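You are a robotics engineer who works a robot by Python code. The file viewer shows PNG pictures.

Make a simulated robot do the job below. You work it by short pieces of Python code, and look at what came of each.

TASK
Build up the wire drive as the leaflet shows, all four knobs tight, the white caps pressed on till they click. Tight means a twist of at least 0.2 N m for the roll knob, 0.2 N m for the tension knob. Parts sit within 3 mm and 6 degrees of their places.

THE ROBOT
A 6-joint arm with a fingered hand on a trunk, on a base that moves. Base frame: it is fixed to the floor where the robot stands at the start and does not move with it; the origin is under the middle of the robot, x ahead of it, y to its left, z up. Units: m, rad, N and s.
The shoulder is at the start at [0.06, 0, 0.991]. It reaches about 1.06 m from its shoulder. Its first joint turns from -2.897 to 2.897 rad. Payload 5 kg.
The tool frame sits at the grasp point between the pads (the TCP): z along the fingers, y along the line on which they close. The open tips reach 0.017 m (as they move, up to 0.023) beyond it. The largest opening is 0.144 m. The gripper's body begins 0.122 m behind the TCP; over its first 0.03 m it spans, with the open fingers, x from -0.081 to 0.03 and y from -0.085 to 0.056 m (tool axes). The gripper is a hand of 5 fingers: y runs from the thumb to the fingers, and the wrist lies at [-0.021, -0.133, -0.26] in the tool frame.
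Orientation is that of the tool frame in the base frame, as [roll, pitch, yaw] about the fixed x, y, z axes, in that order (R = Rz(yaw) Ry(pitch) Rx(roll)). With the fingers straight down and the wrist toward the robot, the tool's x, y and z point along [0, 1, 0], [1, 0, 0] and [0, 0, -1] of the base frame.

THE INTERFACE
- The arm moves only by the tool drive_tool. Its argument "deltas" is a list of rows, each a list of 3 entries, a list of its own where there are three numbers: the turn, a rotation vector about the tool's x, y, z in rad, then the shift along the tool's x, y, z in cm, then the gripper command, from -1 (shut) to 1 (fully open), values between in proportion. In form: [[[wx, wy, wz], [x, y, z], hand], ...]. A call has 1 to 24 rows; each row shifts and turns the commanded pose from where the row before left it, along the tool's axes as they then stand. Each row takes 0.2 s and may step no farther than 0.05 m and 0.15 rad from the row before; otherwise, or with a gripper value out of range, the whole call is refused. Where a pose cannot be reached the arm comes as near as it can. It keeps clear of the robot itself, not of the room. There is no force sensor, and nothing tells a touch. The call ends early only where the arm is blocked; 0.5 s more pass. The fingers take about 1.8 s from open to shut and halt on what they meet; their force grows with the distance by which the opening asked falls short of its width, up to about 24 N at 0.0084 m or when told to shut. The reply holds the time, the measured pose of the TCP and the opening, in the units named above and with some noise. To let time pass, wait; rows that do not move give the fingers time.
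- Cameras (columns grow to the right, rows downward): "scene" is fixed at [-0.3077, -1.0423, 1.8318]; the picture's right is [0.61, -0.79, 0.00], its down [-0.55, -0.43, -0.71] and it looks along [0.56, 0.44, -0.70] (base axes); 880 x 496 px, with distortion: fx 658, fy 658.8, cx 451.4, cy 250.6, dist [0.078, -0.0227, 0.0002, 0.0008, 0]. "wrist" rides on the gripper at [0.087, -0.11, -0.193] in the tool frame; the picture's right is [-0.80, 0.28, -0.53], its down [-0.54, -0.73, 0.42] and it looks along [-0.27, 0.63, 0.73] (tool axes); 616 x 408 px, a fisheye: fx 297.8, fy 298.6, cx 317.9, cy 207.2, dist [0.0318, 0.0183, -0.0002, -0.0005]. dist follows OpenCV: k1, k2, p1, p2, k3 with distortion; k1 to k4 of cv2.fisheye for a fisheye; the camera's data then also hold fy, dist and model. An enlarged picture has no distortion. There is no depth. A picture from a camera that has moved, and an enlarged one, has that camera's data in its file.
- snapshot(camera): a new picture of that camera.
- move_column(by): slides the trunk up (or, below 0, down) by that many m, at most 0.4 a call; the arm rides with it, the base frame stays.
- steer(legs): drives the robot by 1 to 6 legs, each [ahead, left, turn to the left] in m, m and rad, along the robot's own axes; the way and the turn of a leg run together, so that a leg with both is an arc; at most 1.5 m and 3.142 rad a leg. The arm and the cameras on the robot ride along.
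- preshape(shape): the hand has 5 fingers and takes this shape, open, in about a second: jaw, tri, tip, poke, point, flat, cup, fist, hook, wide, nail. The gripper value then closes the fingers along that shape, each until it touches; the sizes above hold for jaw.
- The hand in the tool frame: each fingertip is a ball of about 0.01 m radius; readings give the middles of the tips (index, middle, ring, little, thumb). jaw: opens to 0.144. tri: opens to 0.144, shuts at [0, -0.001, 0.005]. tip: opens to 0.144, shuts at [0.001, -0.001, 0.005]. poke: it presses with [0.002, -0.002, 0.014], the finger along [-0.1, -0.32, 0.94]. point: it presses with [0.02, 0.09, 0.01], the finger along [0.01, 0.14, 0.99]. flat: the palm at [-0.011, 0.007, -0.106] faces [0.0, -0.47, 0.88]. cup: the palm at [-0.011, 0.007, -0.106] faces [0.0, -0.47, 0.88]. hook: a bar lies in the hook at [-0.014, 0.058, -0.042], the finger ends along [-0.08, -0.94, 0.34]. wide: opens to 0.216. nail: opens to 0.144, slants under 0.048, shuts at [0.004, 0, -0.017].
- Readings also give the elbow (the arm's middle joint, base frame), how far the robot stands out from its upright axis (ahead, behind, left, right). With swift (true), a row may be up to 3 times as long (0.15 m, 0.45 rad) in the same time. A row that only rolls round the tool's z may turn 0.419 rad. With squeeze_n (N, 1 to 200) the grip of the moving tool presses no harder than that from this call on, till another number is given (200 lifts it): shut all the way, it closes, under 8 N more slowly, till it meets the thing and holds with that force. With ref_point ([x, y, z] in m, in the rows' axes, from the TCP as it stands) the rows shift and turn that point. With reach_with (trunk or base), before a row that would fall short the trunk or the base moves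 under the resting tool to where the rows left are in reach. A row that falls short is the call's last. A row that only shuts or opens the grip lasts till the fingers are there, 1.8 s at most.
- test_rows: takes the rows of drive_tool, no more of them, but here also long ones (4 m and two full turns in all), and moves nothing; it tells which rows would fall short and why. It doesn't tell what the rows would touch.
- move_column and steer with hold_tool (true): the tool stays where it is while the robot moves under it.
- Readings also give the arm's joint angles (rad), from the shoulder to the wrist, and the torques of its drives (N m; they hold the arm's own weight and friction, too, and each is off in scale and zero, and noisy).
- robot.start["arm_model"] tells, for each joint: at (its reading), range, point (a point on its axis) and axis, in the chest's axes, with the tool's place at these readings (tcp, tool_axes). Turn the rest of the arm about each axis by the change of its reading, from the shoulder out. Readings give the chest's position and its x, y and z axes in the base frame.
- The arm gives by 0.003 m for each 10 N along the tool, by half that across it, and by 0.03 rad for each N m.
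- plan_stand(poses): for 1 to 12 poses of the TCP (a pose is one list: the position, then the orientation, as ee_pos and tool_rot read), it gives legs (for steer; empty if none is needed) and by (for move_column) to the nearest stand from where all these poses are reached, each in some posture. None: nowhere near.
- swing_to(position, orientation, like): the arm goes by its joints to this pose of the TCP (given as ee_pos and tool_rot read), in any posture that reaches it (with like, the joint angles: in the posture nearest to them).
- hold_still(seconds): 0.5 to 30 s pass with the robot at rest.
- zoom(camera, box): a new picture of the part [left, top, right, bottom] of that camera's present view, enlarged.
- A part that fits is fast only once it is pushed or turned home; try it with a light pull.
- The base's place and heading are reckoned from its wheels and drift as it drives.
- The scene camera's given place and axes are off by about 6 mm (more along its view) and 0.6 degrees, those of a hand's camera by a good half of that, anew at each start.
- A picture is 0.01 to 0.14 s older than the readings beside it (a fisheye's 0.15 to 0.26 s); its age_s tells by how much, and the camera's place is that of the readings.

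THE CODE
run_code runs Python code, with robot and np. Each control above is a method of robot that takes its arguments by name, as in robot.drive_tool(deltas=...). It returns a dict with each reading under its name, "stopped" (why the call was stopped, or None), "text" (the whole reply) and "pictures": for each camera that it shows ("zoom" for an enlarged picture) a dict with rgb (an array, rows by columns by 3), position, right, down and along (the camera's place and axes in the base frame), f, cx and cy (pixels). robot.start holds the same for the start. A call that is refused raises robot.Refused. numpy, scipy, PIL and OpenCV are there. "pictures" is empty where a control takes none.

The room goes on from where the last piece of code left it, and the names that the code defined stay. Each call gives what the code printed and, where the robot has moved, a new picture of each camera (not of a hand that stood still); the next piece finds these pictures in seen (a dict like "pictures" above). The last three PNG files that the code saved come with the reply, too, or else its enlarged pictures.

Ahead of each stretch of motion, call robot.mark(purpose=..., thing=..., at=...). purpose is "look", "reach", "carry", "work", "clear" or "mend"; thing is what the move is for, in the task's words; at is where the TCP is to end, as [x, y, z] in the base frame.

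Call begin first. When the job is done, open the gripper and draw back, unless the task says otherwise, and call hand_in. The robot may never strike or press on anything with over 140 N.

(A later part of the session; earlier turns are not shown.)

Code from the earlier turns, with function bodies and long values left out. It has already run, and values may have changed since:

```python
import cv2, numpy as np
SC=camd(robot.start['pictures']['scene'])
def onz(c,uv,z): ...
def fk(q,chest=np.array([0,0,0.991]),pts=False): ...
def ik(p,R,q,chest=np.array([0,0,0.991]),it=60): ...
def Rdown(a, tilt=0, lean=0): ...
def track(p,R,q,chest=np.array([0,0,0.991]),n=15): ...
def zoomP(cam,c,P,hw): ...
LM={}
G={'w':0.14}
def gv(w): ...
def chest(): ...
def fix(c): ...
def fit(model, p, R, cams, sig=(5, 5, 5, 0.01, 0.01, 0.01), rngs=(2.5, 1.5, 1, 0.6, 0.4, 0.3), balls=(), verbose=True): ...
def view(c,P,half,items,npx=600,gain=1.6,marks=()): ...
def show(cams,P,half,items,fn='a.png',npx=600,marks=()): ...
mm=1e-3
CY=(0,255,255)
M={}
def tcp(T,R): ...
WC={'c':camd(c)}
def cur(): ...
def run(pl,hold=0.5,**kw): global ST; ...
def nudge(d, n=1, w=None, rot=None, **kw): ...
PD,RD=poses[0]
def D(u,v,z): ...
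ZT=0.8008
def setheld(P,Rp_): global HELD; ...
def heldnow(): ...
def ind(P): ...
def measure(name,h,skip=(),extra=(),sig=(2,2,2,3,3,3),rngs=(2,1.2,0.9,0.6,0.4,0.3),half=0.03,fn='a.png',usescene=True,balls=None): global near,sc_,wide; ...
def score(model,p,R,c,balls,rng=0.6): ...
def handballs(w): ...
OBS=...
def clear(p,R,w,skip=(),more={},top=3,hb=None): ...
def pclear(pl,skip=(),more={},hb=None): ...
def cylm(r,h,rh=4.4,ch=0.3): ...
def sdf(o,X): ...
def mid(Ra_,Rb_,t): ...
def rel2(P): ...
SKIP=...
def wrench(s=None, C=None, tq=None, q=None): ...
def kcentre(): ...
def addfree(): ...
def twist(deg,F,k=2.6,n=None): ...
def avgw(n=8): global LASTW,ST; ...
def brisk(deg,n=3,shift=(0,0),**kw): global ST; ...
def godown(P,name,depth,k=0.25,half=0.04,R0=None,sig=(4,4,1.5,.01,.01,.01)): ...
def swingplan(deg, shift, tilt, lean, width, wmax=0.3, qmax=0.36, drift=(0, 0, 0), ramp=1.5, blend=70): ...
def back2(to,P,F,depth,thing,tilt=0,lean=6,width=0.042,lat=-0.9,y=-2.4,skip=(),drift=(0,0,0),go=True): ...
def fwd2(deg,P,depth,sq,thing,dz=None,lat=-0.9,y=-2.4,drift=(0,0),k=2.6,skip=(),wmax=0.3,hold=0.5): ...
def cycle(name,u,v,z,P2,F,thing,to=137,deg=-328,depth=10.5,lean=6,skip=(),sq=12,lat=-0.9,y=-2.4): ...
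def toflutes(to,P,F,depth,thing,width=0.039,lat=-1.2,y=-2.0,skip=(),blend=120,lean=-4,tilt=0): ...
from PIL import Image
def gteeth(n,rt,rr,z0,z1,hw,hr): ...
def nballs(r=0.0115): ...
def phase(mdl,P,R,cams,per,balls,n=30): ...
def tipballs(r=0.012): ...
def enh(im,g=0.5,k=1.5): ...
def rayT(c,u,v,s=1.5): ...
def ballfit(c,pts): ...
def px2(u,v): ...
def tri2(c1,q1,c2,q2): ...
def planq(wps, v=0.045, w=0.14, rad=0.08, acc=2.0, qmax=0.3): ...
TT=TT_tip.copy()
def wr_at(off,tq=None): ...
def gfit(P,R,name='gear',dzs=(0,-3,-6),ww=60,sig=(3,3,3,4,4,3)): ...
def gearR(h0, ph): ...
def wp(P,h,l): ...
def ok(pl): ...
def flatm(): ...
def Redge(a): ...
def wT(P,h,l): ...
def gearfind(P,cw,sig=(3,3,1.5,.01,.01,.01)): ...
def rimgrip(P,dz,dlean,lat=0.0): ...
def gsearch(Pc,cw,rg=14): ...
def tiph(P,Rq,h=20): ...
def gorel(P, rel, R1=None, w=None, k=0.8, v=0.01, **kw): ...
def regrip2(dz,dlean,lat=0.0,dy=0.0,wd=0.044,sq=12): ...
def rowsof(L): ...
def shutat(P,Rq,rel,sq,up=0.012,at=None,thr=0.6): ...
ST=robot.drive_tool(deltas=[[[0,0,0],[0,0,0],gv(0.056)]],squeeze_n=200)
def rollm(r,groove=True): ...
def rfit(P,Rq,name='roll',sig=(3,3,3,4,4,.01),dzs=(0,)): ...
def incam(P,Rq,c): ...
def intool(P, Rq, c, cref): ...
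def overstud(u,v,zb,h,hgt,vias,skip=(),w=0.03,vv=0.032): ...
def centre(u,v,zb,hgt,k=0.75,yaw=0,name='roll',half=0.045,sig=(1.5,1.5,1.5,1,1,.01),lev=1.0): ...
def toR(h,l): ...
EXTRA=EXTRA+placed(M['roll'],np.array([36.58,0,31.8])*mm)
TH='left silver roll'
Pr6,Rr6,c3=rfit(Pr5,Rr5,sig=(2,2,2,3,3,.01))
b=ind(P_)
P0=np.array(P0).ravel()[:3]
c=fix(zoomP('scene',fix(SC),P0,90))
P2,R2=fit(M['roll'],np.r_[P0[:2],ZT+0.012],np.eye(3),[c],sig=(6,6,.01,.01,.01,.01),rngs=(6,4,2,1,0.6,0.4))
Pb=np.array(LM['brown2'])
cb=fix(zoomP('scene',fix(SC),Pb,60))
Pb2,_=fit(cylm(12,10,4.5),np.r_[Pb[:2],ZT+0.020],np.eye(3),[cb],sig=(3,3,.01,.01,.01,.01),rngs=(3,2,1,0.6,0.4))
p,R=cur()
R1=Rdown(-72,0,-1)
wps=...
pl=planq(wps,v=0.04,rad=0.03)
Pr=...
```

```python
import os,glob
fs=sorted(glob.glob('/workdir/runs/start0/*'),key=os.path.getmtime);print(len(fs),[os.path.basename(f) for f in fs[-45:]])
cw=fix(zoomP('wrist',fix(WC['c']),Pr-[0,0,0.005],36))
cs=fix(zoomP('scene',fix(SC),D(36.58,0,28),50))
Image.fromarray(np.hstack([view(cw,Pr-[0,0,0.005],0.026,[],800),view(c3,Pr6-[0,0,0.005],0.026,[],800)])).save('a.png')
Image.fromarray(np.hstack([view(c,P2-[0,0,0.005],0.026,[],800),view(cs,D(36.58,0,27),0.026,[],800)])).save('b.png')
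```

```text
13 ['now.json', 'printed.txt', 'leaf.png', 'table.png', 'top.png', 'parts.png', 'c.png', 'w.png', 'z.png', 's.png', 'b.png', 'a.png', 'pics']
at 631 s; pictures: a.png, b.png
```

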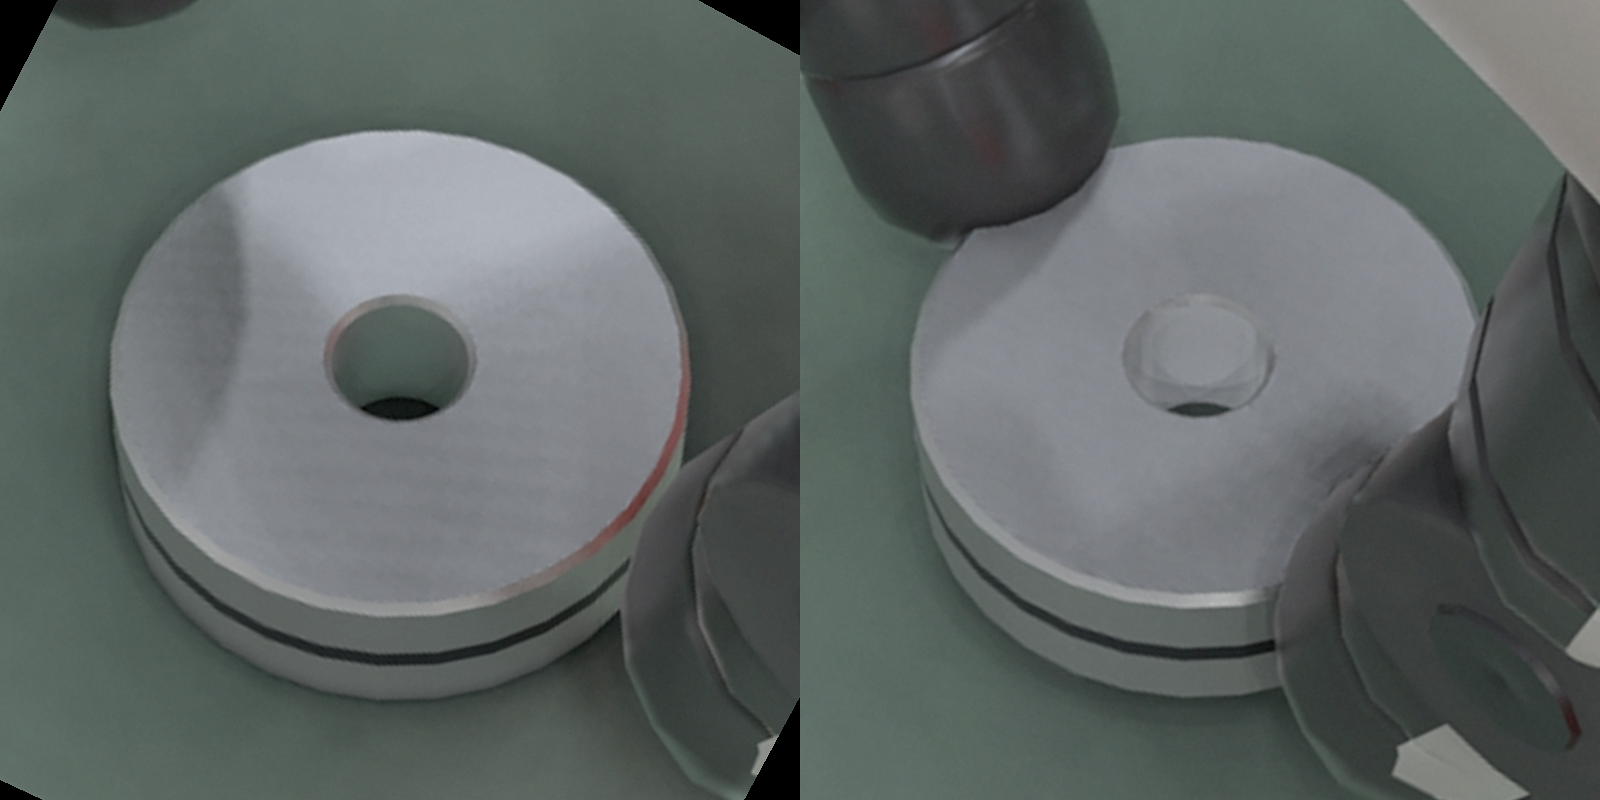

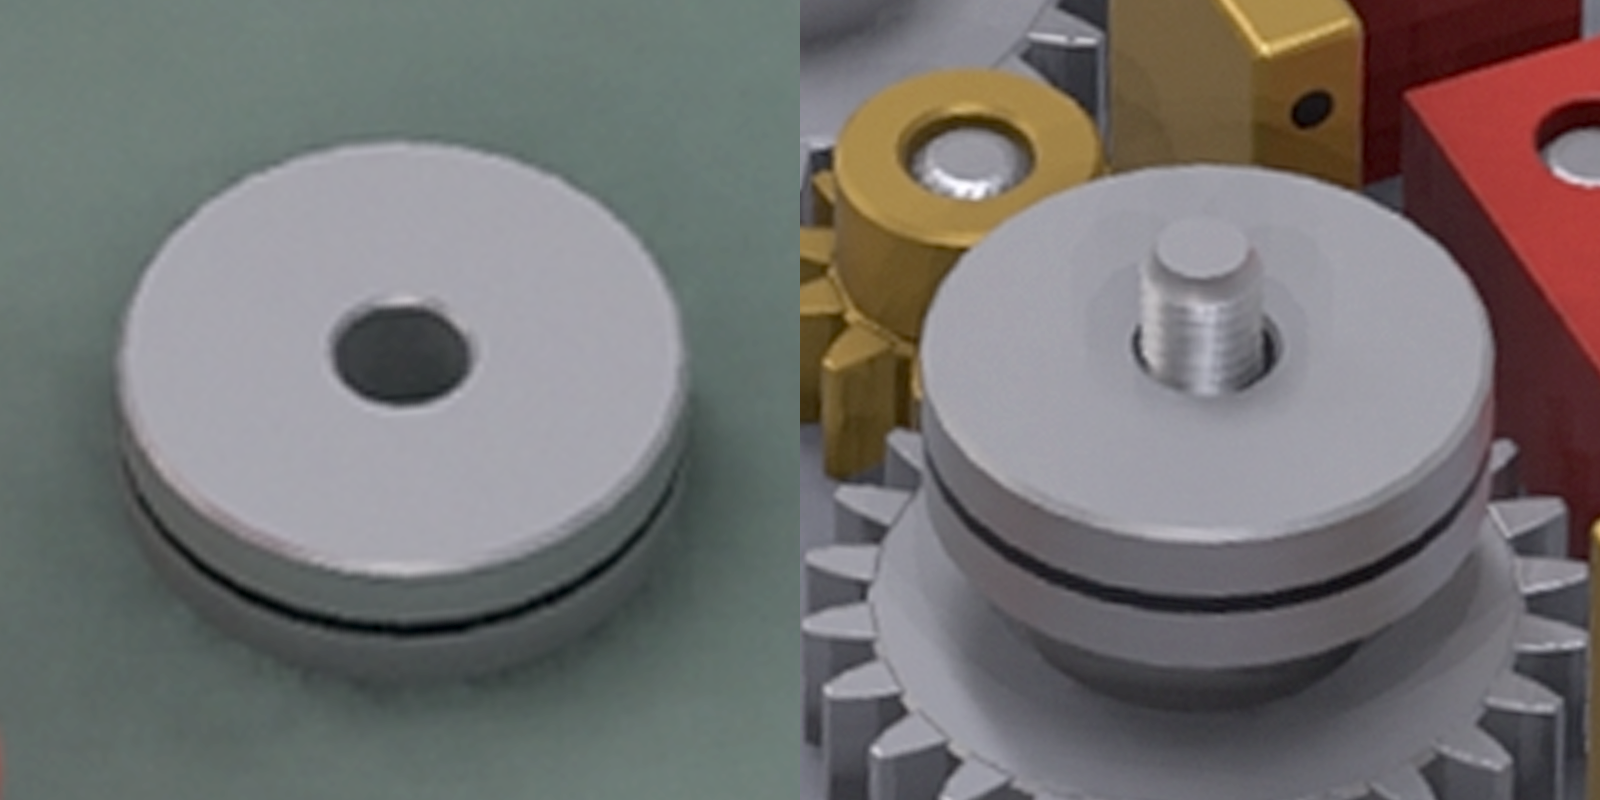

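View /workdir/runs/start0/parts.png

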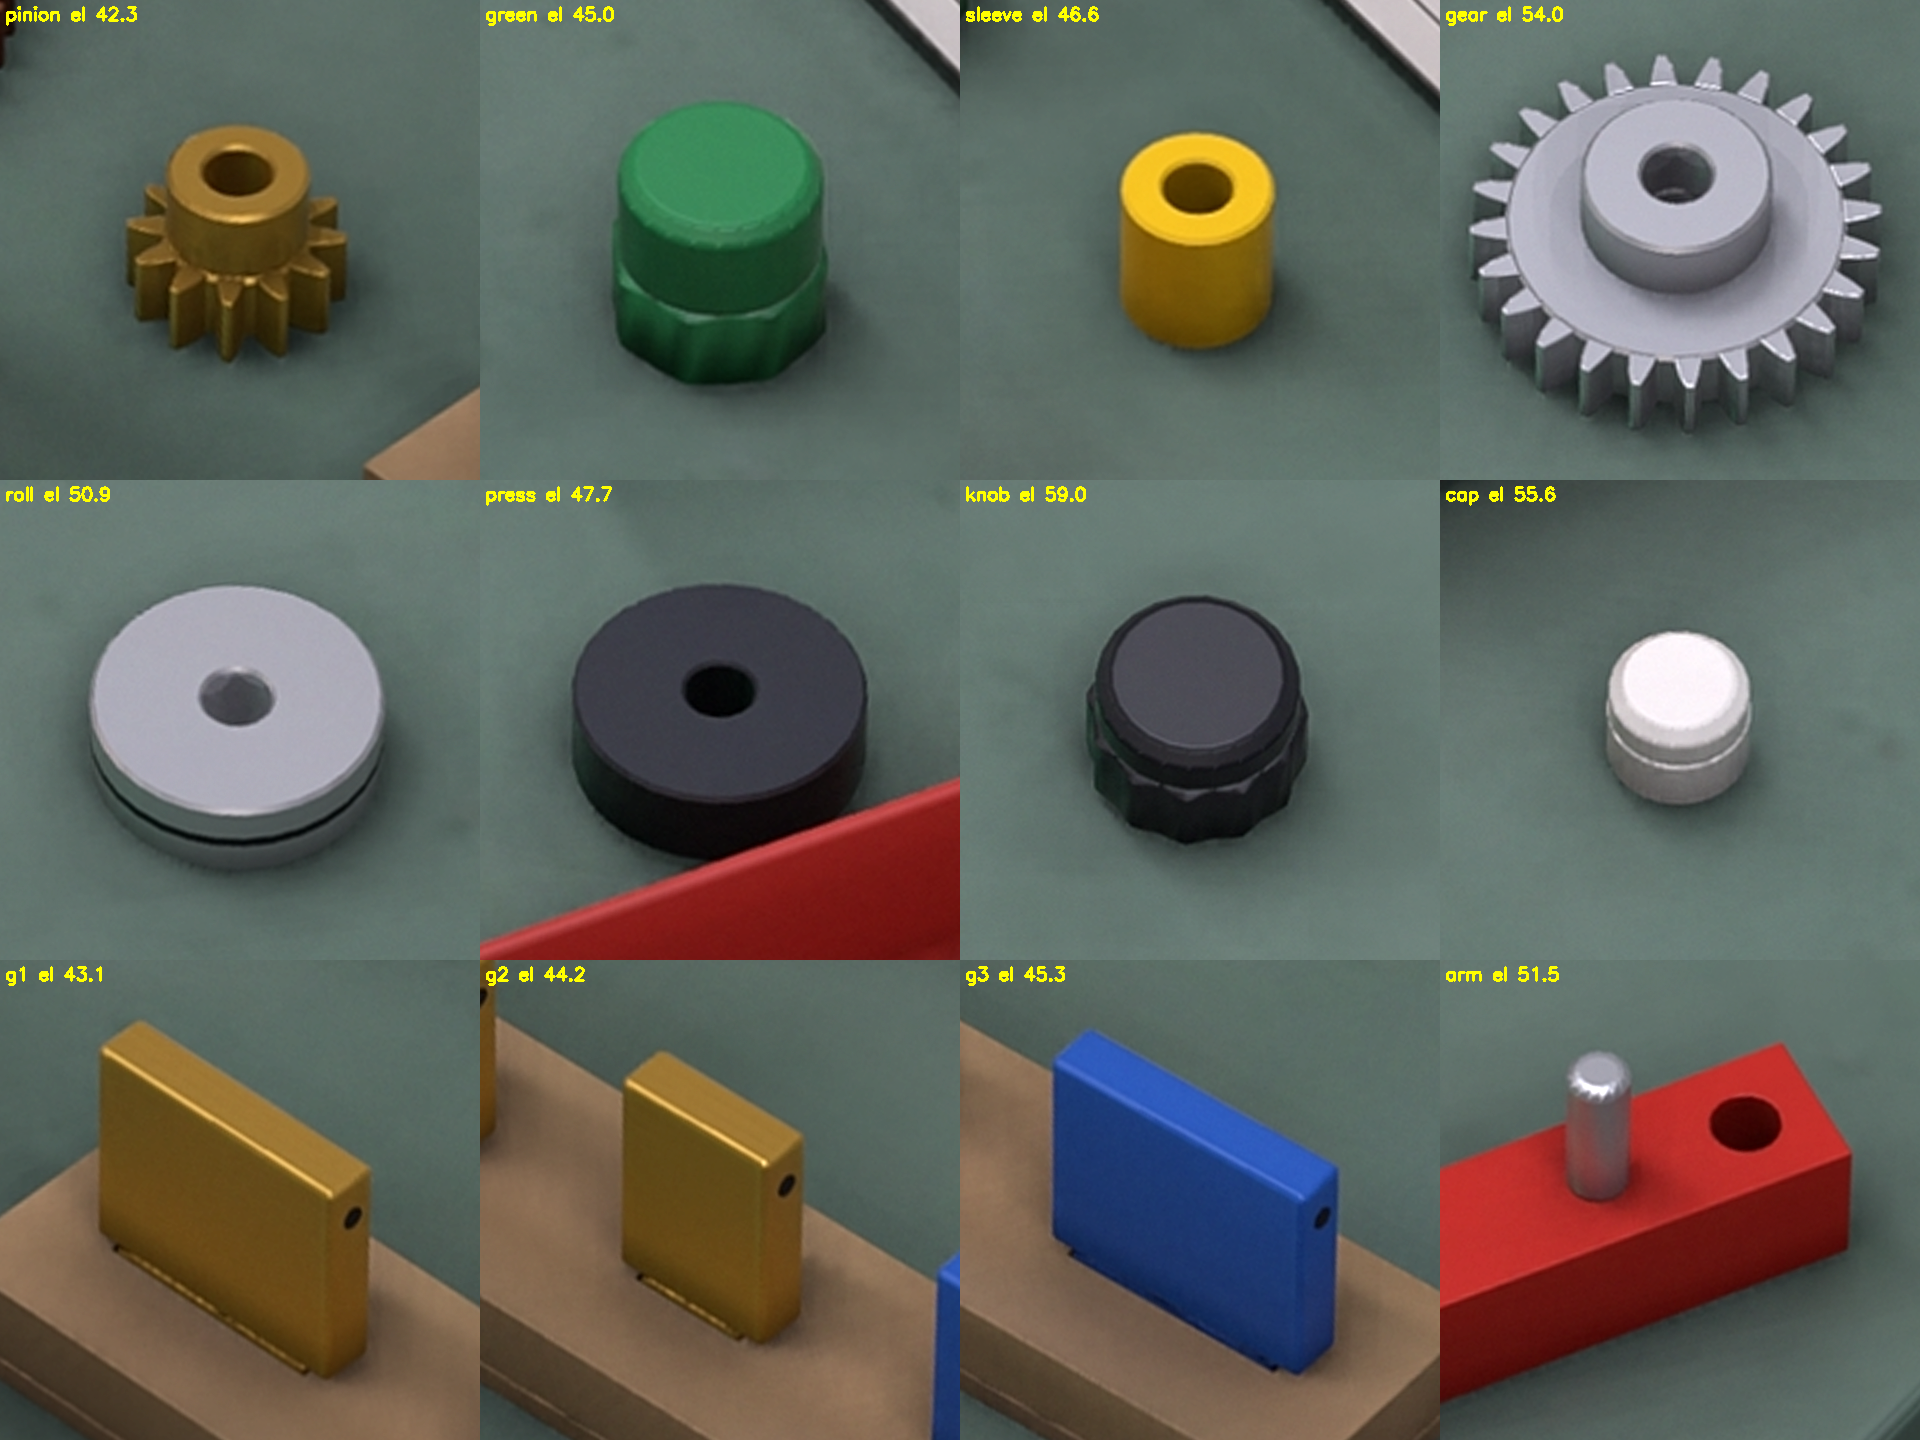

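View /workdir/runs/start0/leaf.png

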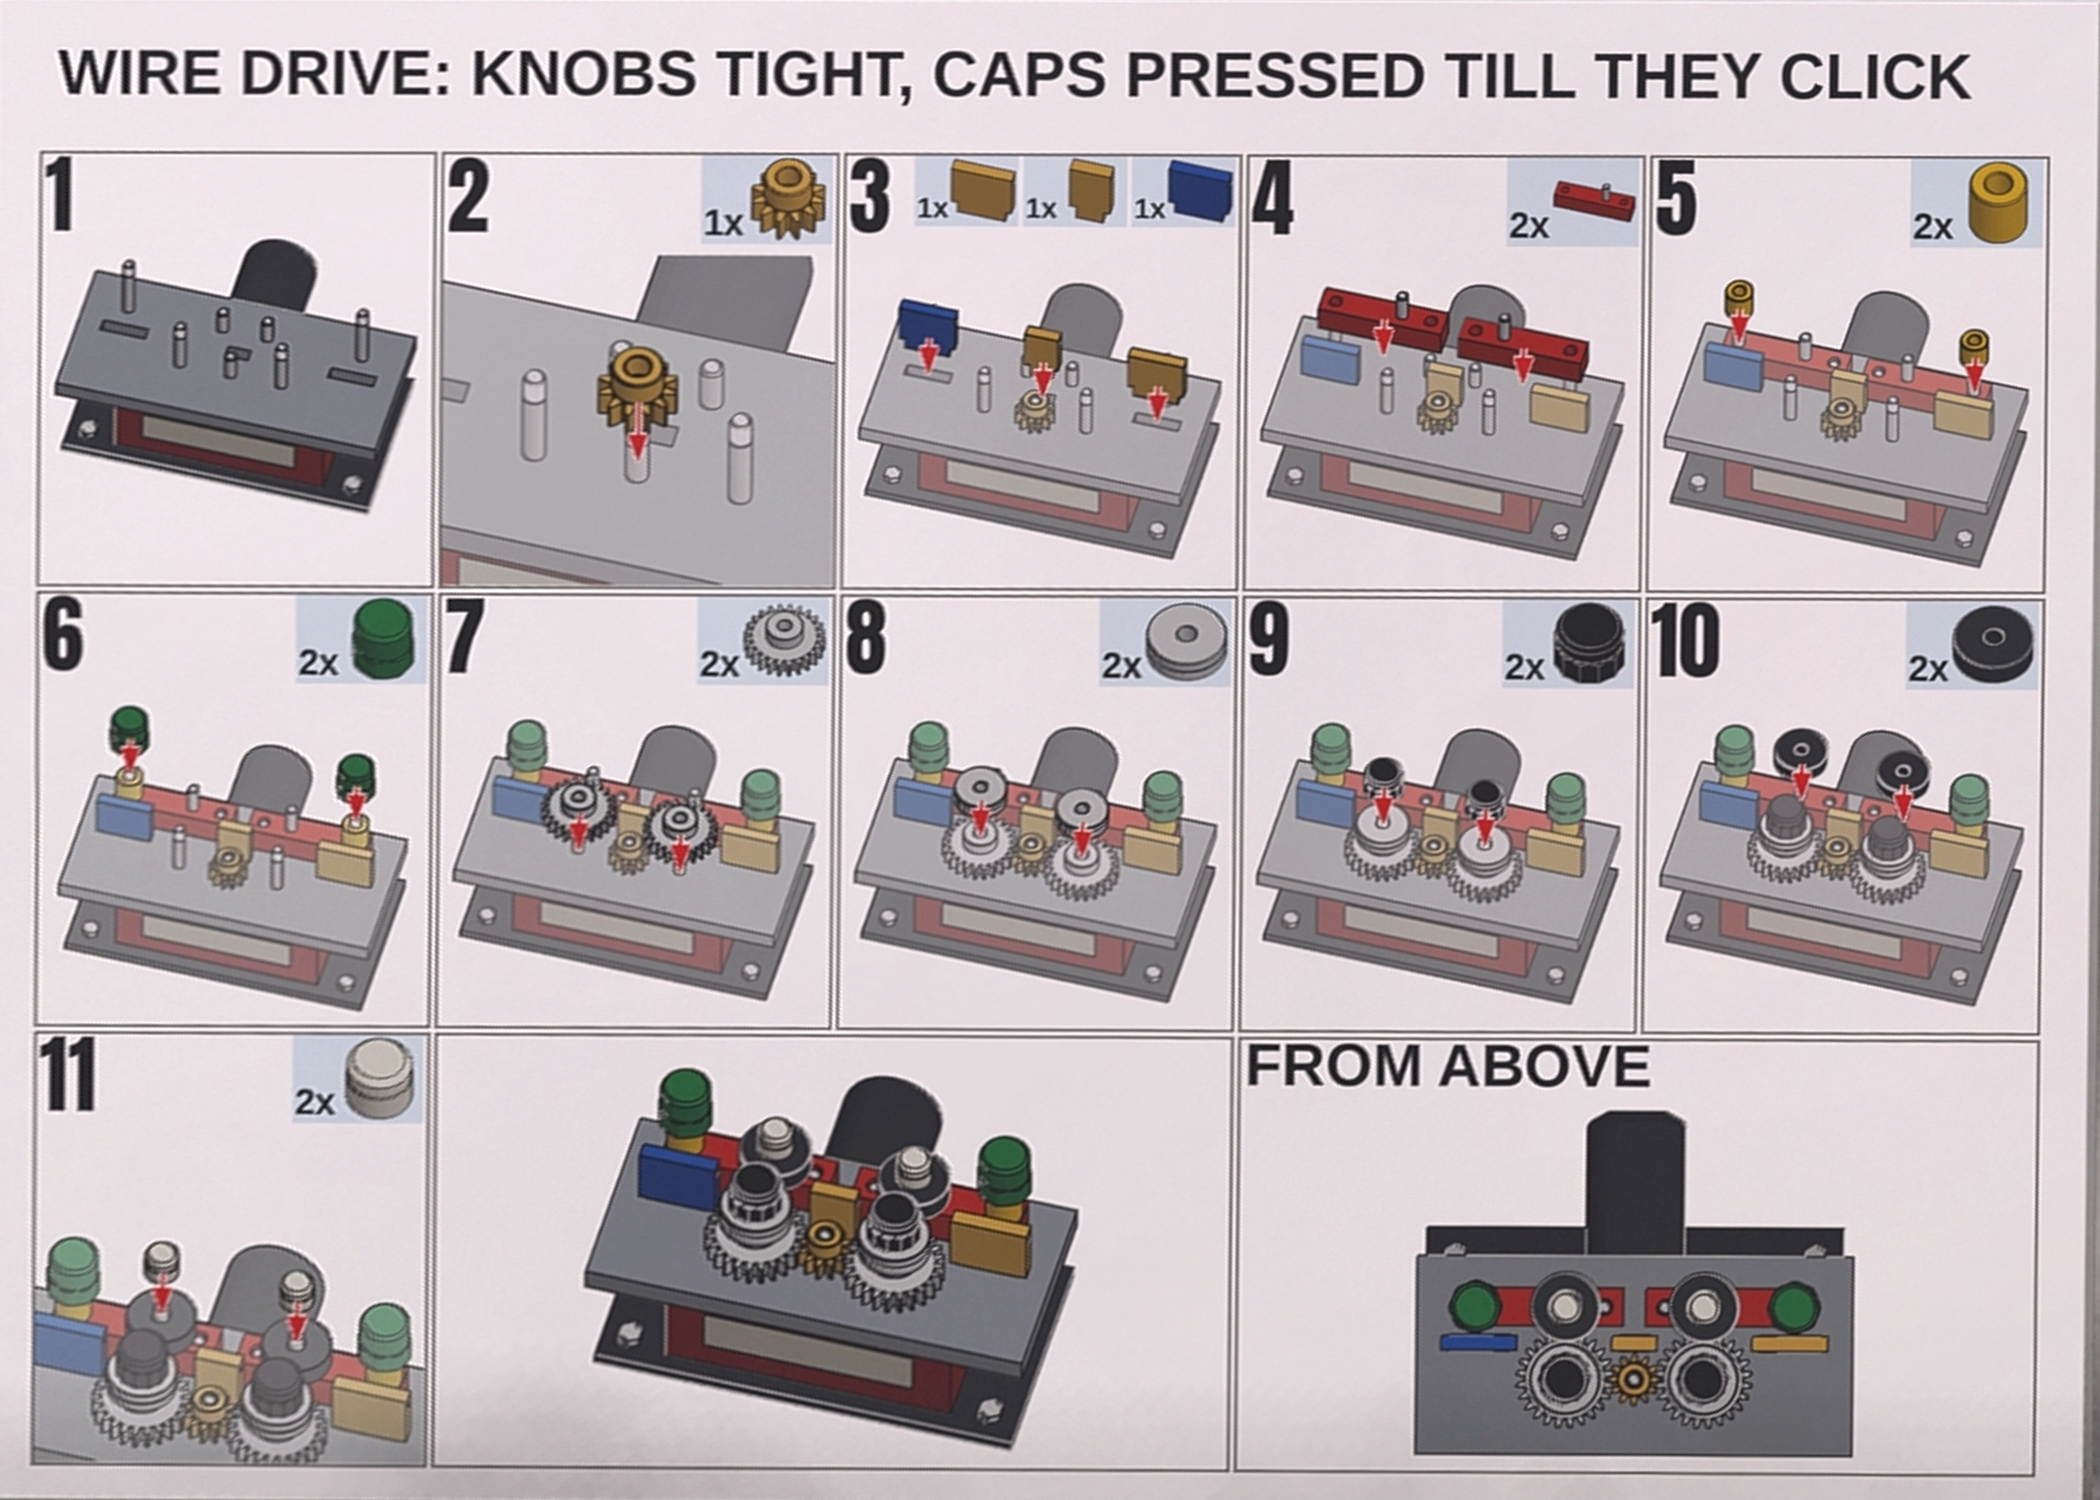

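```python
def RT(h,ph,l=-1): return Rdown(h,-ph,l)
def armballs(q):
    cp,cR=chest();p,R,P,A=fk(q,np.zeros(3),True);P=cp+P@cR.T;return P
def armclear(q):
    P=armballs(q);out=[]
    pts=[(P[2]*(1-t)+P[4]*t,0.055,'fore') for t in np.linspace(0,1,12)]+[(P[4]*(1-t)+P[5]*t,0.05,'wr') for t in np.linspace(0,1,4)]
    X=(np.array([a for a,_,_ in pts])-PD)@RD*1000;r=np.array([b for _,b,_ in pts])*1000
    for k in ('leaf','table','kR','kL','plate'):
        d=sdf(OBS[k],X)-r;out.append((round(float(d.min())),k))
    return sorted(out)[0]
def chain(poses,q=None,w=0.04,skip=(),n=10,verbose=True):
    # poses: (pinch point, heading, tilt); follows them by ik
    cp,cR=chest();q=np.array(ST['joint angles']) if q is None else q;p,R=cur();T0=p+R@TT;R0=R;qs=[]
    for T,h,ph in poses:
        R1=RT(h,ph);worst=0;svm=9;tot=0;cl=[];ac=[]
        for t in np.linspace(0,1,n+1)[1:]:
            Rm=mid(R0,R1,t);pm=tcp(T0*(1-t)+np.array(T)*t,Rm);q2,e,sv=ik(cR.T@(pm-cp),cR.T@Rm,q,np.zeros(3));worst=max(worst,e);svm=min(svm,sv);tot+=np.abs(q2-q).max();q=q2
            cl.append(clear(pm,Rm,w,skip=skip,hb=handballs,top=1)[0]);ac.append(armclear(q))
        if verbose: print(ind(T).round(0),h,ph,'err %.4f sv %.3f path %.2f'%(worst,svm,tot),q.round(2),min(cl),min(ac))
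        T0=np.array(T);R0=R1;qs.append(q)
    return qs
print(armballs(np.array(ST['joint angles'])),ST['elbow'])
up=lambda P,z:np.r_[P[:2],ZT+z*mm]
for hA,hB,uv in [(-160,-140,(440,120)),(-150,-150,(440,130))]:
    PB=D(uv[0],uv[1],0);print('--')
    chain([(up(Pr,70),-110,15),(up(Pr,60),hA,50),(up(Pr,25),hA,55),(up(PB,45),hB,10),(up(PB,25),hB,-35),(up(PB,25),hB,55),(up(PB,45),hB,0),(D(330,70,40),-120,-35),(D(100,-20,110),-108,-35),(D(-36.58,0,70),-108,-35),(D(-36.58,0,36),-108,-35)],skip=['rL'])
print('-- Z')
for hB,uv in [(-72,(440,70)),(-66,(450,60))]:
    PB=D(uv[0],uv[1],0)
    chain([(up(PB,22),hB,0),(up(PB,22),hB,55),(up(PB,25),hB,-35),(up(PB,25),hB,55),(up(PB,45),hB,0),(D(330,70,40),-90,-35),(D(100,-20,110),-108,-35),(D(-36.58,0,70),-108,-35),(D(-36.58,0,36),-108,-35)],skip=['rL'])
```

```text
[[-0.0475 -0.3739  0.8185]
 [-0.0473 -0.3738  0.9901]
 [ 0.0414 -0.3901  1.3343]
 [ 0.1635 -0.4134  1.2766]
 [ 0.3688 -0.4525  1.0917]
 [ 0.3823 -0.4932  1.0363]] [0.0397, -0.3914, 1.3319]
--
[328. 114.   2.] -110 15 err 0.0000 sv 0.102 path 0.96 [ 0.16  0.48  0.    1.58 -1.17  1.81  1.28] (18.4, 'thumb', 'tray') (108, 'leaf')
[328. 114.  -8.] -160 50 err 0.9342 sv 0.019 path 4.86 [ 0.52  1.93  0.    0.29 -2.86  2.86 -2.96] (-39.9, 'wrist', 'leaf') (-65, 'table')
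[328. 114. -43.] -160 55 err 0.9329 sv 0.019 path 0.03 [ 0.54  1.93  0.    0.29 -2.86  2.86 -2.95] (11.7, 'inail', 'tray') (-65, 'table')
[440. 120. -23.] -140 10 err 0.9676 sv 0.019 path 2.34 [ 0.34  0.43  0.    1.67 -1.08  1.88 -3.  ] (0.0, 'wrist', 'leaf') (-64, 'table')
[440. 120. -43.] -140 -35 err 0.4856 sv 0.111 path 0.71 [ 0.21  0.33  0.    2.09 -1.4   1.27 -3.  ] (15.5, 'thumb', 'table') (110, 'kR')
[440. 120. -43.] -140 55 err 0.8962 sv 0.029 path 1.80 [ 0.42  0.82  0.    1.1  -1.6   2.86 -3.  ] (11.9, 'wrist', 'leaf') (5, 'leaf')
[440. 120. -23.] -140 0 err 0.8622 sv 0.031 path 1.29 [ 0.33  0.37  0.    1.78 -1.07  1.69 -3.  ] (14.6, 'wrist', 'leaf') (6, 'leaf')
[330.  70.  40.] -120 -35 err 0.4234 sv 0.118 path 0.59 [-0.03 -0.08  0.    2.35 -1.39  1.29 -3.  ] (41.5, 'tnail', 'table') (146, 'kR')
[100. -20. 110.] -108 -35 err 0.2473 sv 0.127 path 0.65 [-0.68 -0.12  0.    2.2  -1.36  1.8  -3.  ] (35.5, 'tnail', 'kR') (145, 'kR')
[-37.   0.  70.] -108 -35 err 0.2430 sv 0.118 path 0.40 [-0.79  0.27  0.    1.84 -1.34  1.86 -3.  ] (18.4, 'thumb', 'kL') (189, 'kL')
[-37.  -0.  36.] -108 -35 err 0.2249 sv 0.118 path 0.07 [-0.78  0.32  0.    1.86 -1.31  1.78 -3.  ] (6.0, 'idx', 'gM') (166, 'kL')
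--
[328. 114.   2.] -110 15 err 0.0000 sv 0.102 path 0.96 [ 0.16  0.48  0.    1.58 -1.17  1.81  1.28] (18.4, 'thumb', 'tray') (108, 'leaf')
[328. 114.  -8.] -150 50 err 0.9147 sv 0.011 path 4.82 [ 0.48  2.    0.    0.06 -2.86  2.86 -3.  ] (-59.1, 'wrist', 'leaf') (-69, 'table')
[328. 114. -43.] -150 55 err 0.9184 sv 0.011 path 0.06 [ 0.5   2.06  0.    0.06 -2.86  2.86 -3.  ] (-18.3, 'wrist', 'leaf') (-70, 'table')
[440. 130. -23.] -150 10 err 0.9788 sv 0.011 path 3.06 [-0.08  2.06  0.    0.03 -2.44  2.16 -3.  ] (-12.4, 'wrist', 'leaf') (-70, 'table')
[440. 130. -43.] -150 -35 err 0.6429 sv 0.019 path 1.11 [-0.02  2.06  0.    0.03 -2.2   2.04 -3.  ] (15.6, 'thumb', 'table') (-67, 'table')
[440. 130. -43.] -150 55 err 0.8665 sv 0.019 path 0.12 [-0.09  2.06  0.    0.03 -2.18  2.13 -3.  ] (15.0, 'tnail', 'table') (-67, 'table')
[440. 130. -23.] -150 0 err 0.8423 sv 0.019 path 0.11 [-0.06  2.06  0.    0.03 -2.19  2.09 -3.  ] (18.5, 'idx', 'table') (-67, 'table')
[330.  70.  40.] -120 -35 err 0.6006 sv 0.019 path 0.20 [-0.24  2.06  0.    0.03 -2.17  1.98 -3.  ] (41.5, 'inail', 'table') (-67, 'table')
[100. -20. 110.] -108 -35 err 0.6008 sv 0.019 path 0.61 [-0.85  2.06  0.    0.03 -2.22  2.04 -3.  ] (35.5, 'tnail', 'kR') (-67, 'table')
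[-37.   0.  70.] -108 -35 err 0.5994 sv 0.019 path 0.21 [-1.05  2.06  0.    0.03 -2.24  2.08 -3.  ] (18.4, 'thumb', 'kL') (-68, 'table')
[-37.  -0.  36.] -108 -35 err 0.5382 sv 0.019 path 0.01 [-1.06  2.06  0.    0.03 -2.24  2.09 -3.  ] (6.0, 'idx', 'gM') (-68, 'table')
-- Z
[440.  70. -46.] -72 0 err 0.0000 sv 0.068 path 0.28 [ 0.47  0.05  0.    2.28 -1.18  0.62  1.46] (-4.5, 'tnail', 'tray') (155, 'kR')
[440.  70. -46.] -72 55 err 0.0000 sv 0.083 path 1.12 [ 0.18  0.64  0.    1.7  -1.56  1.75  0.68] (11.7, 'cam', 'leaf') (56, 'leaf')
[440.  70. -43.] -72 -35 err 0.1895 sv 0.008 path 3.24 [ 0.84 -0.06  0.    2.53 -2.86  0.07  3.  ] (13.5, 'thumb', 'table') (84, 'leaf')
[440.  70. -43.] -72 55 err 0.1520 sv 0.009 path 3.25 [ 0.18  0.64  0.    1.7  -1.56  1.75  0.68] (13.2, 'cam', 'leaf') (58, 'leaf')
[440.  70. -23.] -72 0 err 0.0000 sv 0.073 path 1.08 [ 0.47  0.01  0.    2.26 -1.11  0.67  1.35] (18.2, 'thumb', 'table') (76, 'leaf')
[330.  70.  40.] -90 -35 err 0.0000 sv 0.060 path 1.11 [ 0.2  -0.3   0.    2.55 -1.46  0.66  2.46] (31.3, 'tnail', 'tray') (207, 'table')
[100. -20. 110.] -108 -35 err 0.0000 sv 0.076 path 1.13 [-0.66 -0.08  0.    2.15 -1.37  1.79  2.46] (37.5, 'tnail', 'kR') (180, 'kR')
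[-37.   0.  70.] -108 -35 err 0.0000 sv 0.112 path 0.39 [-0.77  0.3   0.    1.8  -1.35  1.86  2.51] (18.4, 'thumb', 'kL') (183, 'kL')
[-37.  -0.  36.] -108 -35 err 0.0000 sv 0.113 path 0.09 [-0.77  0.35  0.    1.83 -1.32  1.79  2.6 ] (6.0, 'idx', 'gM') (160, 'kL')
[450.  60. -46.] -66 0 err 0.0000 sv 0.054 path 0.35 [ 0.53  0.01  0.    2.33 -1.15  0.5   1.37] (-6.7, 'thumb', 'tray') (157, 'kR')
[450.  60. -46.] -66 55 err 0.0000 sv 0.069 path 1.13 [ 0.18  0.57  0.    1.83 -1.59  1.63  0.75] (11.8, 'tnail', 'table') (81, 'leaf')
[450.  60. -43.] -66 -35 err 0.0000 sv 0.007 path 2.07 [ 0.93  0.    0.    2.54 -0.86 -0.44  1.63] (13.5, 'thumb', 'table') (107, 'leaf')
[450.  60. -43.] -66 55 err 0.0000 sv 0.007 path 2.07 [ 0.18  0.56  0.    1.83 -1.59  1.63  0.74] (14.7, 'tnail', 'table') (82, 'leaf')
[450.  60. -23.] -66 0 err 0.0000 sv 0.059 path 1.09 [ 0.53 -0.03  0.    2.31 -1.05  0.54  1.24] (18.2, 'thumb', 'table') (99, 'leaf')
[330.  70.  40.] -90 -35 err 0.0000 sv 0.054 path 1.22 [ 0.2  -0.3   0.    2.55 -1.46  0.66  2.46] (34.3, 'tnail', 'tray') (207, 'table')
[100. -20. 110.] -108 -35 err 0.0000 sv 0.076 path 1.13 [-0.66 -0.08  0.    2.15 -1.37  1.79  2.46] (37.5, 'tnail', 'kR') (180, 'kR')
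[-37.   0.  70.] -108 -35 err 0.0000 sv 0.112 path 0.39 [-0.77  0.3   0.    1.8  -1.35  1.86  2.51] (18.4, 'thumb', 'kL') (183, 'kL')
[-37.  -0.  36.] -108 -35 err 0.0000 sv 0.113 path 0.09 [-0.77  0.35  0.    1.83 -1.32  1.79  2.6 ] (6.0, 'idx', 'gM') (160, 'kL')
at 631 s; pictures: none, as the robot has not moved
```

```python
def tiltscan(u,v,h,phs=(0,20,40,56,40,20,0,-12,-24,-33,-42),zz=20,l=-1):
    cp,cR=chest();T=up(D(u,v,0),zz);q=np.array(ST['joint angles']);R=RT(h,0,l);p=tcp(T,R)
    q=track(cR.T@(p-cp),cR.T@R,q,np.zeros(3),n=6);q=q[0] if isinstance(q,tuple) else q
    worst=0;svm=9;q4=0;cl=[];ac=[];tot=0
    for ph in phs:
        R=RT(h,ph,l);p=tcp(T,R);q2,e,sv=ik(cR.T@(p-cp),cR.T@R,q,np.zeros(3));tot+=np.abs(q2-q).max();q=q2;worst=max(worst,e);svm=min(svm,sv);q4=max(q4,q[3])
        if e>1e-3: return None
        cl.append(clear(p,R,0.045,skip=['table'],hb=handballs,top=1)[0]);ac.append(armclear(q))
    return round(svm,3),round(q4,2),round(tot,1),min(cl),min(ac),q.round(1)
for u in (400,440,480,510):
    for v in (0,40,80,120):
        for h in (-60,-70,-80,-90,-100,-110):
            r=tiltscan(u,v,h)
            if r and r[0]>0.02 and r[3][0]>5: print(u,v,h,r)
```

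```text
at 631 s; pictures: none, as the robot has not moved
```

```python
for u,v in [(440,40),(480,40),(480,80),(510,60),(510,110),(510,160)]:
    for h in (-50,-60,-70,-80,-90):
        print(u,v,h,tiltscan(u,v,h,phs=(0,20,40,56,40,20,0,-12,-24,-30,-36)))
```

```text
440 40 -50 (np.float64(0.016), np.float64(2.47), np.float64(5.2), (10.2, 'cam', 'tray'), (53, 'kR'), array([ 1.1,  0.1,  0. ,  2.5,  1.5,  0.7, -1.7]))
440 40 -60 (np.float64(0.01), np.float64(2.56), np.float64(5.7), (15.3, 'thumb', 'tray'), (59, 'kR'), array([ 1. ,  0. ,  0. ,  2.6,  1.8,  0.6, -1.7]))
440 40 -70 None
440 40 -80 None
440 40 -90 None
480 40 -50 (np.float64(0.02), np.float64(2.4), np.float64(5.4), (8.1, 'cam', 'tray'), (89, 'kR'), array([ 1.2,  0.2,  0. ,  2.4,  1.4,  0.8, -1.6]))
480 40 -60 (np.float64(0.008), np.float64(2.48), np.float64(5.4), (20.4, 'cam', 'tray'), (95, 'kR'), array([ 1.1,  0.1,  0. ,  2.5,  1.7,  0.6, -1.7]))
480 40 -70 (np.float64(0.015), np.float64(2.56), np.float64(3.3), (39.4, 'thumb', 'tray'), (84, 'leaf'), array([ 1. ,  0. ,  0. ,  2.6, -0.8, -0.5,  1.6]))
480 40 -80 None
480 40 -90 None
480 80 -50 (np.float64(0.021), np.float64(2.31), np.float64(5.2), (19.6, 'cam', 'tray'), (92, 'kR'), array([ 1.1,  0.2,  0. ,  2.3,  1.4,  0.7, -1.6]))
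480 80 -60 (np.float64(0.01), np.float64(2.39), np.float64(5.4), (40.0, 'thumb', 'tray'), (76, 'leaf'), array([ 1. ,  0.1,  0. ,  2.4,  1.7,  0.6, -1.6]))
480 80 -70 (np.float64(0.011), np.float64(2.47), np.float64(3.5), (6.3, 'cam', 'leaf'), (49, 'leaf'), array([ 0.9,  0.1,  0. ,  2.5, -0.7, -0.4,  1.6]))
480 80 -80 None
480 80 -90 None
510 60 -50 (np.float64(0.02), np.float64(2.3), np.float64(5.5), (9.3, 'cam', 'tray'), (105, 'table'), array([ 1.2,  0.2,  0. ,  2.3,  1.3,  0.8, -1.6]))
510 60 -60 (np.float64(0.011), np.float64(2.38), np.float64(5.2), (36.5, 'cam', 'tray'), (95, 'leaf'), array([ 1.1,  0.2,  0. ,  2.4,  1.6,  0.6, -1.6]))
510 60 -70 (np.float64(0.017), np.float64(2.46), np.float64(3.3), (23.7, 'cam', 'leaf'), (69, 'leaf'), array([ 1.1,  0.1,  0. ,  2.5, -0.9, -0.5,  1.7]))
510 60 -80 None
510 60 -90 None
510 110 -50 (np.float64(0.025), np.float64(2.18), np.float64(5.1), (44.3, 'cam', 'tray'), (79, 'leaf'), array([ 1.1,  0.3,  0. ,  2.2,  1.4,  0.7, -1.5]))
510 110 -60 (np.float64(0.013), np.float64(2.27), np.float64(5.1), (14.5, 'cam', 'leaf'), (52, 'leaf'), array([ 1. ,  0.2,  0. ,  2.3,  1.7,  0.6, -1.6]))
510 110 -70 (np.float64(0.011), np.float64(2.35), np.float64(3.2), (-19.7, 'cam', 'leaf'), (25, 'leaf'), array([ 1. ,  0.2,  0. ,  2.3, -0.8, -0.4,  1.6]))
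510 110 -80 None
510 110 -90 None
510 160 -50 (np.float64(0.025), np.float64(2.05), np.float64(4.8), (6.9, 'cam', 'leaf'), (36, 'leaf'), array([ 1. ,  0.4,  0. ,  2. ,  1.4,  0.7, -1.4]))
510 160 -60 (np.float64(0.019), np.float64(2.14), np.float64(5.0), (-15.2, 'cam', 'leaf'), (11, 'leaf'), array([ 1. ,  0.3,  0. ,  2.1,  1.7,  0.5, -1.5]))
510 160 -70 (np.float64(0.005), np.float64(2.22), np.float64(3.4), (-33.5, 'wrist', 'leaf'), (-18, 'leaf'), array([ 0.9,  0.3,  0. ,  2.2, -0.8, -0.4,  1.6]))
510 160 -80 None
510 160 -90 None
at 631 s; pictures: none, as the robot has not moved
```

```python
R1=Rdown(-72,0,-1)
robot.mark(purpose='mend',thing=TH,at=list(map(float,tcp(Pr,R1))))
gorel(Pr,(-0.6,-1.8,3.0),R1,w=0.041,k=0.8)
F,_=wrench()
Pr2,Rr2,c2=rfit(Pr,np.eye(3),sig=(2,2,1,.01,.01,.01));show([c2],Pr2,0.05,[(M['roll'],Pr2,Rr2,CY)],npx=700)
```

```text
t 633.0 p [ 0.433  -0.5803  0.8177] hd -72.2 zaxis [-0.0011 -0.0124 -0.9999] w 0.0405 idx [0.     0.0309 0.0066] thumb [ 0.0002 -0.0335  0.0044] stopped None
 err mm [-1.1 -2.5  2.8] rot [ 0.0042  0.0065 -0.004 ] ee-cam [-0.5  0.2  1.3] tq [-0.47, -19.45, -0.3, -10.92, -1.09, -0.06, -0.14]
F uvz [1.  0.5 5.2] twist -0.06 +- 0.04 res [ 0.7 -0.3 -0.5  0.9 -0.3 -0.4]
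[309] [ 0.4336 -0.578   0.8137] rel [ 0.66 -1.1   0.85] axis [-0. -0.  1.]
tip heights [9.7, 11.2] in hand [ 1.36 -2.09  3.94] [-0.0049  0.0114 -0.9999]
at 633 s; pictures: scene, wrist, a.png
```

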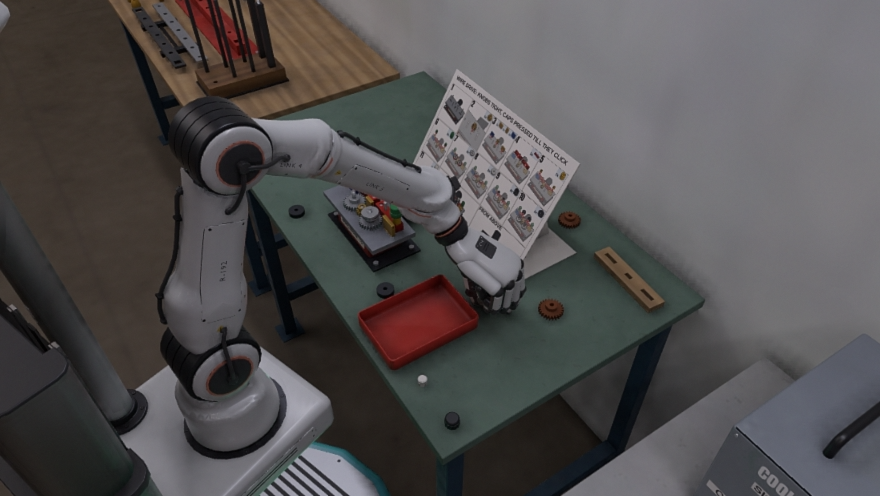

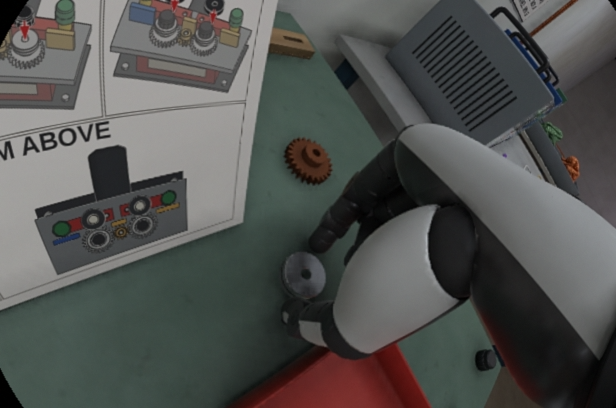

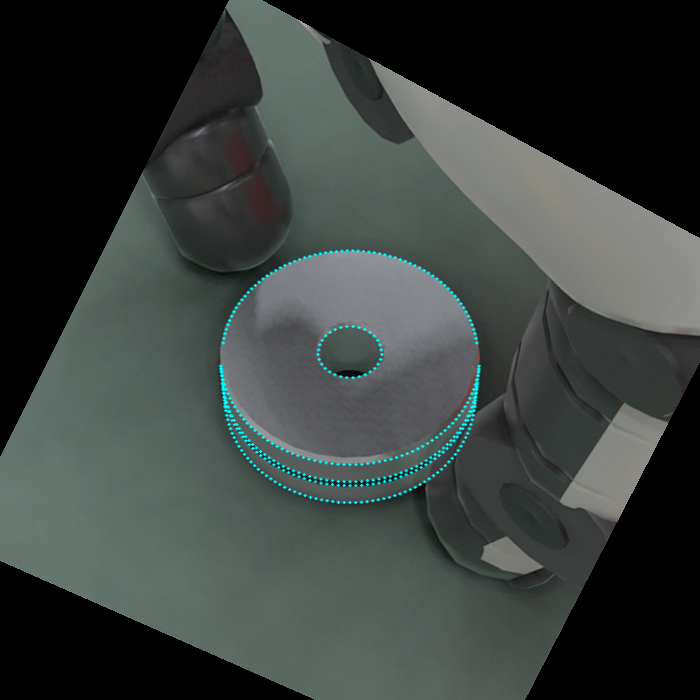

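```python
def shutfirm(dlat=0,dz=-1.0,sq=8):
    p,R=cur();e=np.r_[R[:2,1],0];e/=np.linalg.norm(e);la=np.array([-e[1],e[0],0]);d=(la*dlat+np.array([0,0,dz]))*mm
    run(dict(rows=[[[0,0,0],(100*R.T@d).tolist(),gv(G['w'])],[[0,0,0],[0,0,0],-1],[[0,0,0],[0,0,0],-1]],P=[p+d],R=[R],w=0),hold=0,squeeze_n=sq)
shutfirm(0.3,-1.0);wrench();setheld(Pr2,np.eye(3))
nudge([0,0,0.007],4);wrench()
P_,R_=heldnow();Pr4,Rr4,c2=rfit(P_,R_,sig=(2,2,2,3,3,.01),dzs=(0,-3));show([c2],Pr4,0.05,[(M['roll'],Pr4,Rr4,CY)],npx=700)
```

```text
t 634.6 p [ 0.4333 -0.578   0.8185] hd -72.2 zaxis [ 0.0011 -0.0099 -1.    ] w 0.0286 idx [-0.0005  0.0231  0.0065] thumb [-0.0002 -0.0296  0.0038] stopped None
 err mm [0.1 2.2 1.9] rot [ 0.0025 -0.0022  0.0002] ee-cam [-0.6  0.1  0.2] tq [0.47, -19.08, -0.58, -10.72, -1.68, 0.25, -0.04]
F uvz [-1.7 -0.6  5.4] twist -0.01 +- 0.04 res [-1.4  0.3  1.2 -1.8  0.6  0.8]
t 636.2 p [ 0.4338 -0.579   0.822 ] hd -72.1 zaxis [-0.0002 -0.0162 -0.9999] w 0.0278 idx [-0.0003  0.0237  0.006 ] thumb [ 0.0005 -0.0274  0.0041] stopped None
 err mm [ 0.4 -1.  -3.6] rot [-0.0063  0.0013  0.0012] ee-cam [-2.5  0.6  0. ] tq [0.11, -22.04, -0.61, -13.54, -1.76, -0.04, 0.0]
F uvz [-0.2 -0.4 -0.2] twist -0.01 +- 0.04 res [ 0.5 -0.1 -0.4  0.6 -0.2 -0.2]
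[141, 226] [ 0.4338 -0.5756  0.8165] rel [ 0.41 -2.26 -0.66] axis [0.0106 0.0071 0.9999]
tip heights [11.7, 13.0] in hand [ 1.11 -3.27  5.42] [ 0.0072  0.0118 -0.9999]
at 636 s; pictures: scene, wrist, a.png
```

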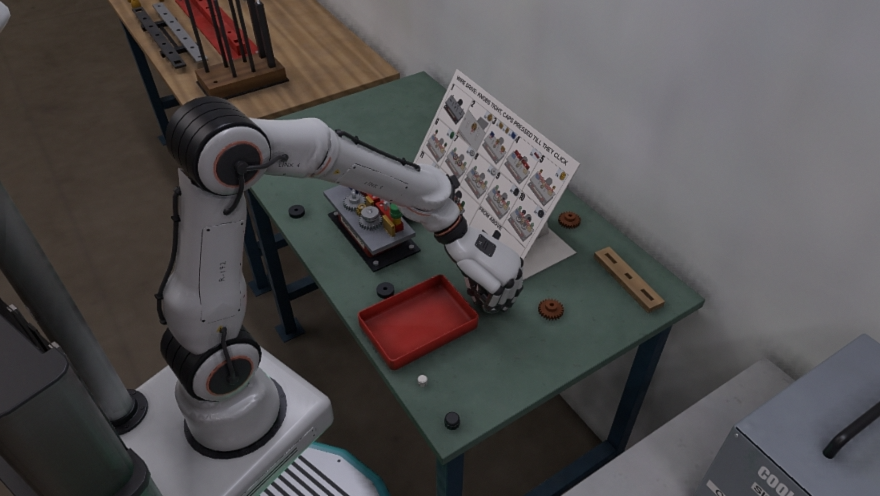

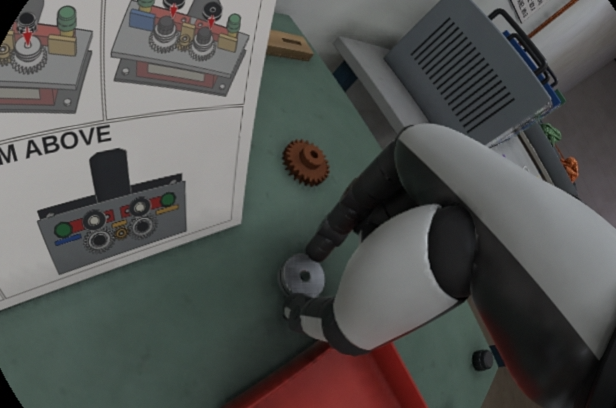

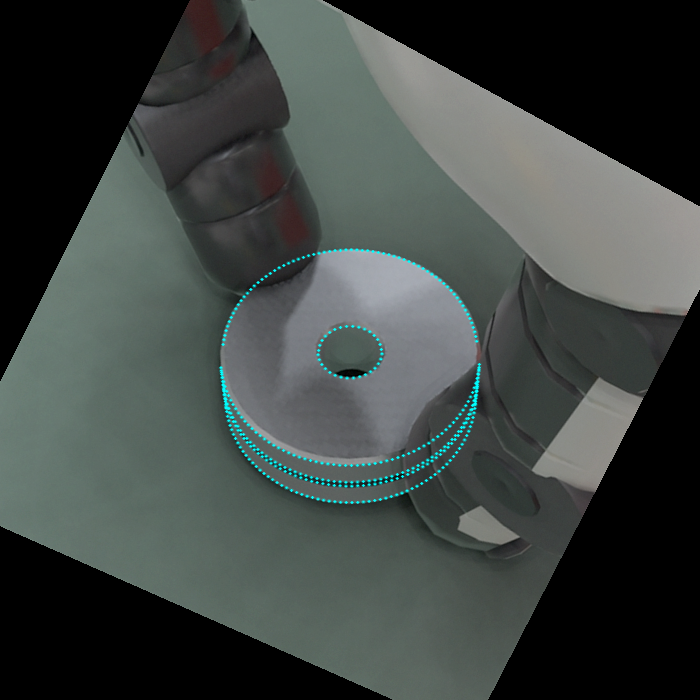

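```python
def rayfit(P,Rq,c,name='roll',ds=(-2,-1,0,1,2,3),sig=(1,1,1,1,1,.01)):
    ray=c['position']-P;ray/=np.linalg.norm(ray);res=[]
    for d in ds:
        Pq,Rq_=fit(M[name],P+ray*d*mm,Rq,[c],sig=sig,rngs=(0.6,0.4,0.3),balls=tipballs(),verbose=False);res.append((round(score(M[name],Pq,Rq_,c,tipballs())),Pq,Rq_))
        print(d,res[-1][0],rel2(Pq),Rq_[:,2].round(3))
    return max(res,key=lambda r:r[0])[1:]
cw=fix(zoomP('wrist',fix(WC['c']),Pr4-[0,0,0.005],38))
Pr5,Rr5=rayfit(Pr4,np.eye(3),cw);tiph(Pr5,Rr5,12)
show([cw,fix(zoomP('scene',fix(SC),Pr5,73))],Pr5-[0,0,0.005],0.032,[(M['roll'],Pr5,Rr5,CY)],npx=800)
```

```text
-2 220 [ 0.19 -1.9  -1.35] [0.006 0.006 1.   ]
-1 226 [ 0.39 -2.23 -0.75] [0.006 0.005 1.   ]
0 230 [ 0.63 -2.64 -0.  ] [0.006 0.002 1.   ]
1 232 [ 0.81 -2.95  0.55] [ 0.005 -0.002  1.   ]
2 236 [ 0.97 -3.2   1.01] [ 0.003 -0.005  1.   ]
3 236 [ 1.12 -3.44  1.45] [ 0.001 -0.007  1.   ]
tip heights [10.3, 11.2] in hand [ 1.66 -4.19  3.73] [-0.0034  0.0208 -0.9998]
at 636 s; pictures: a.png
```

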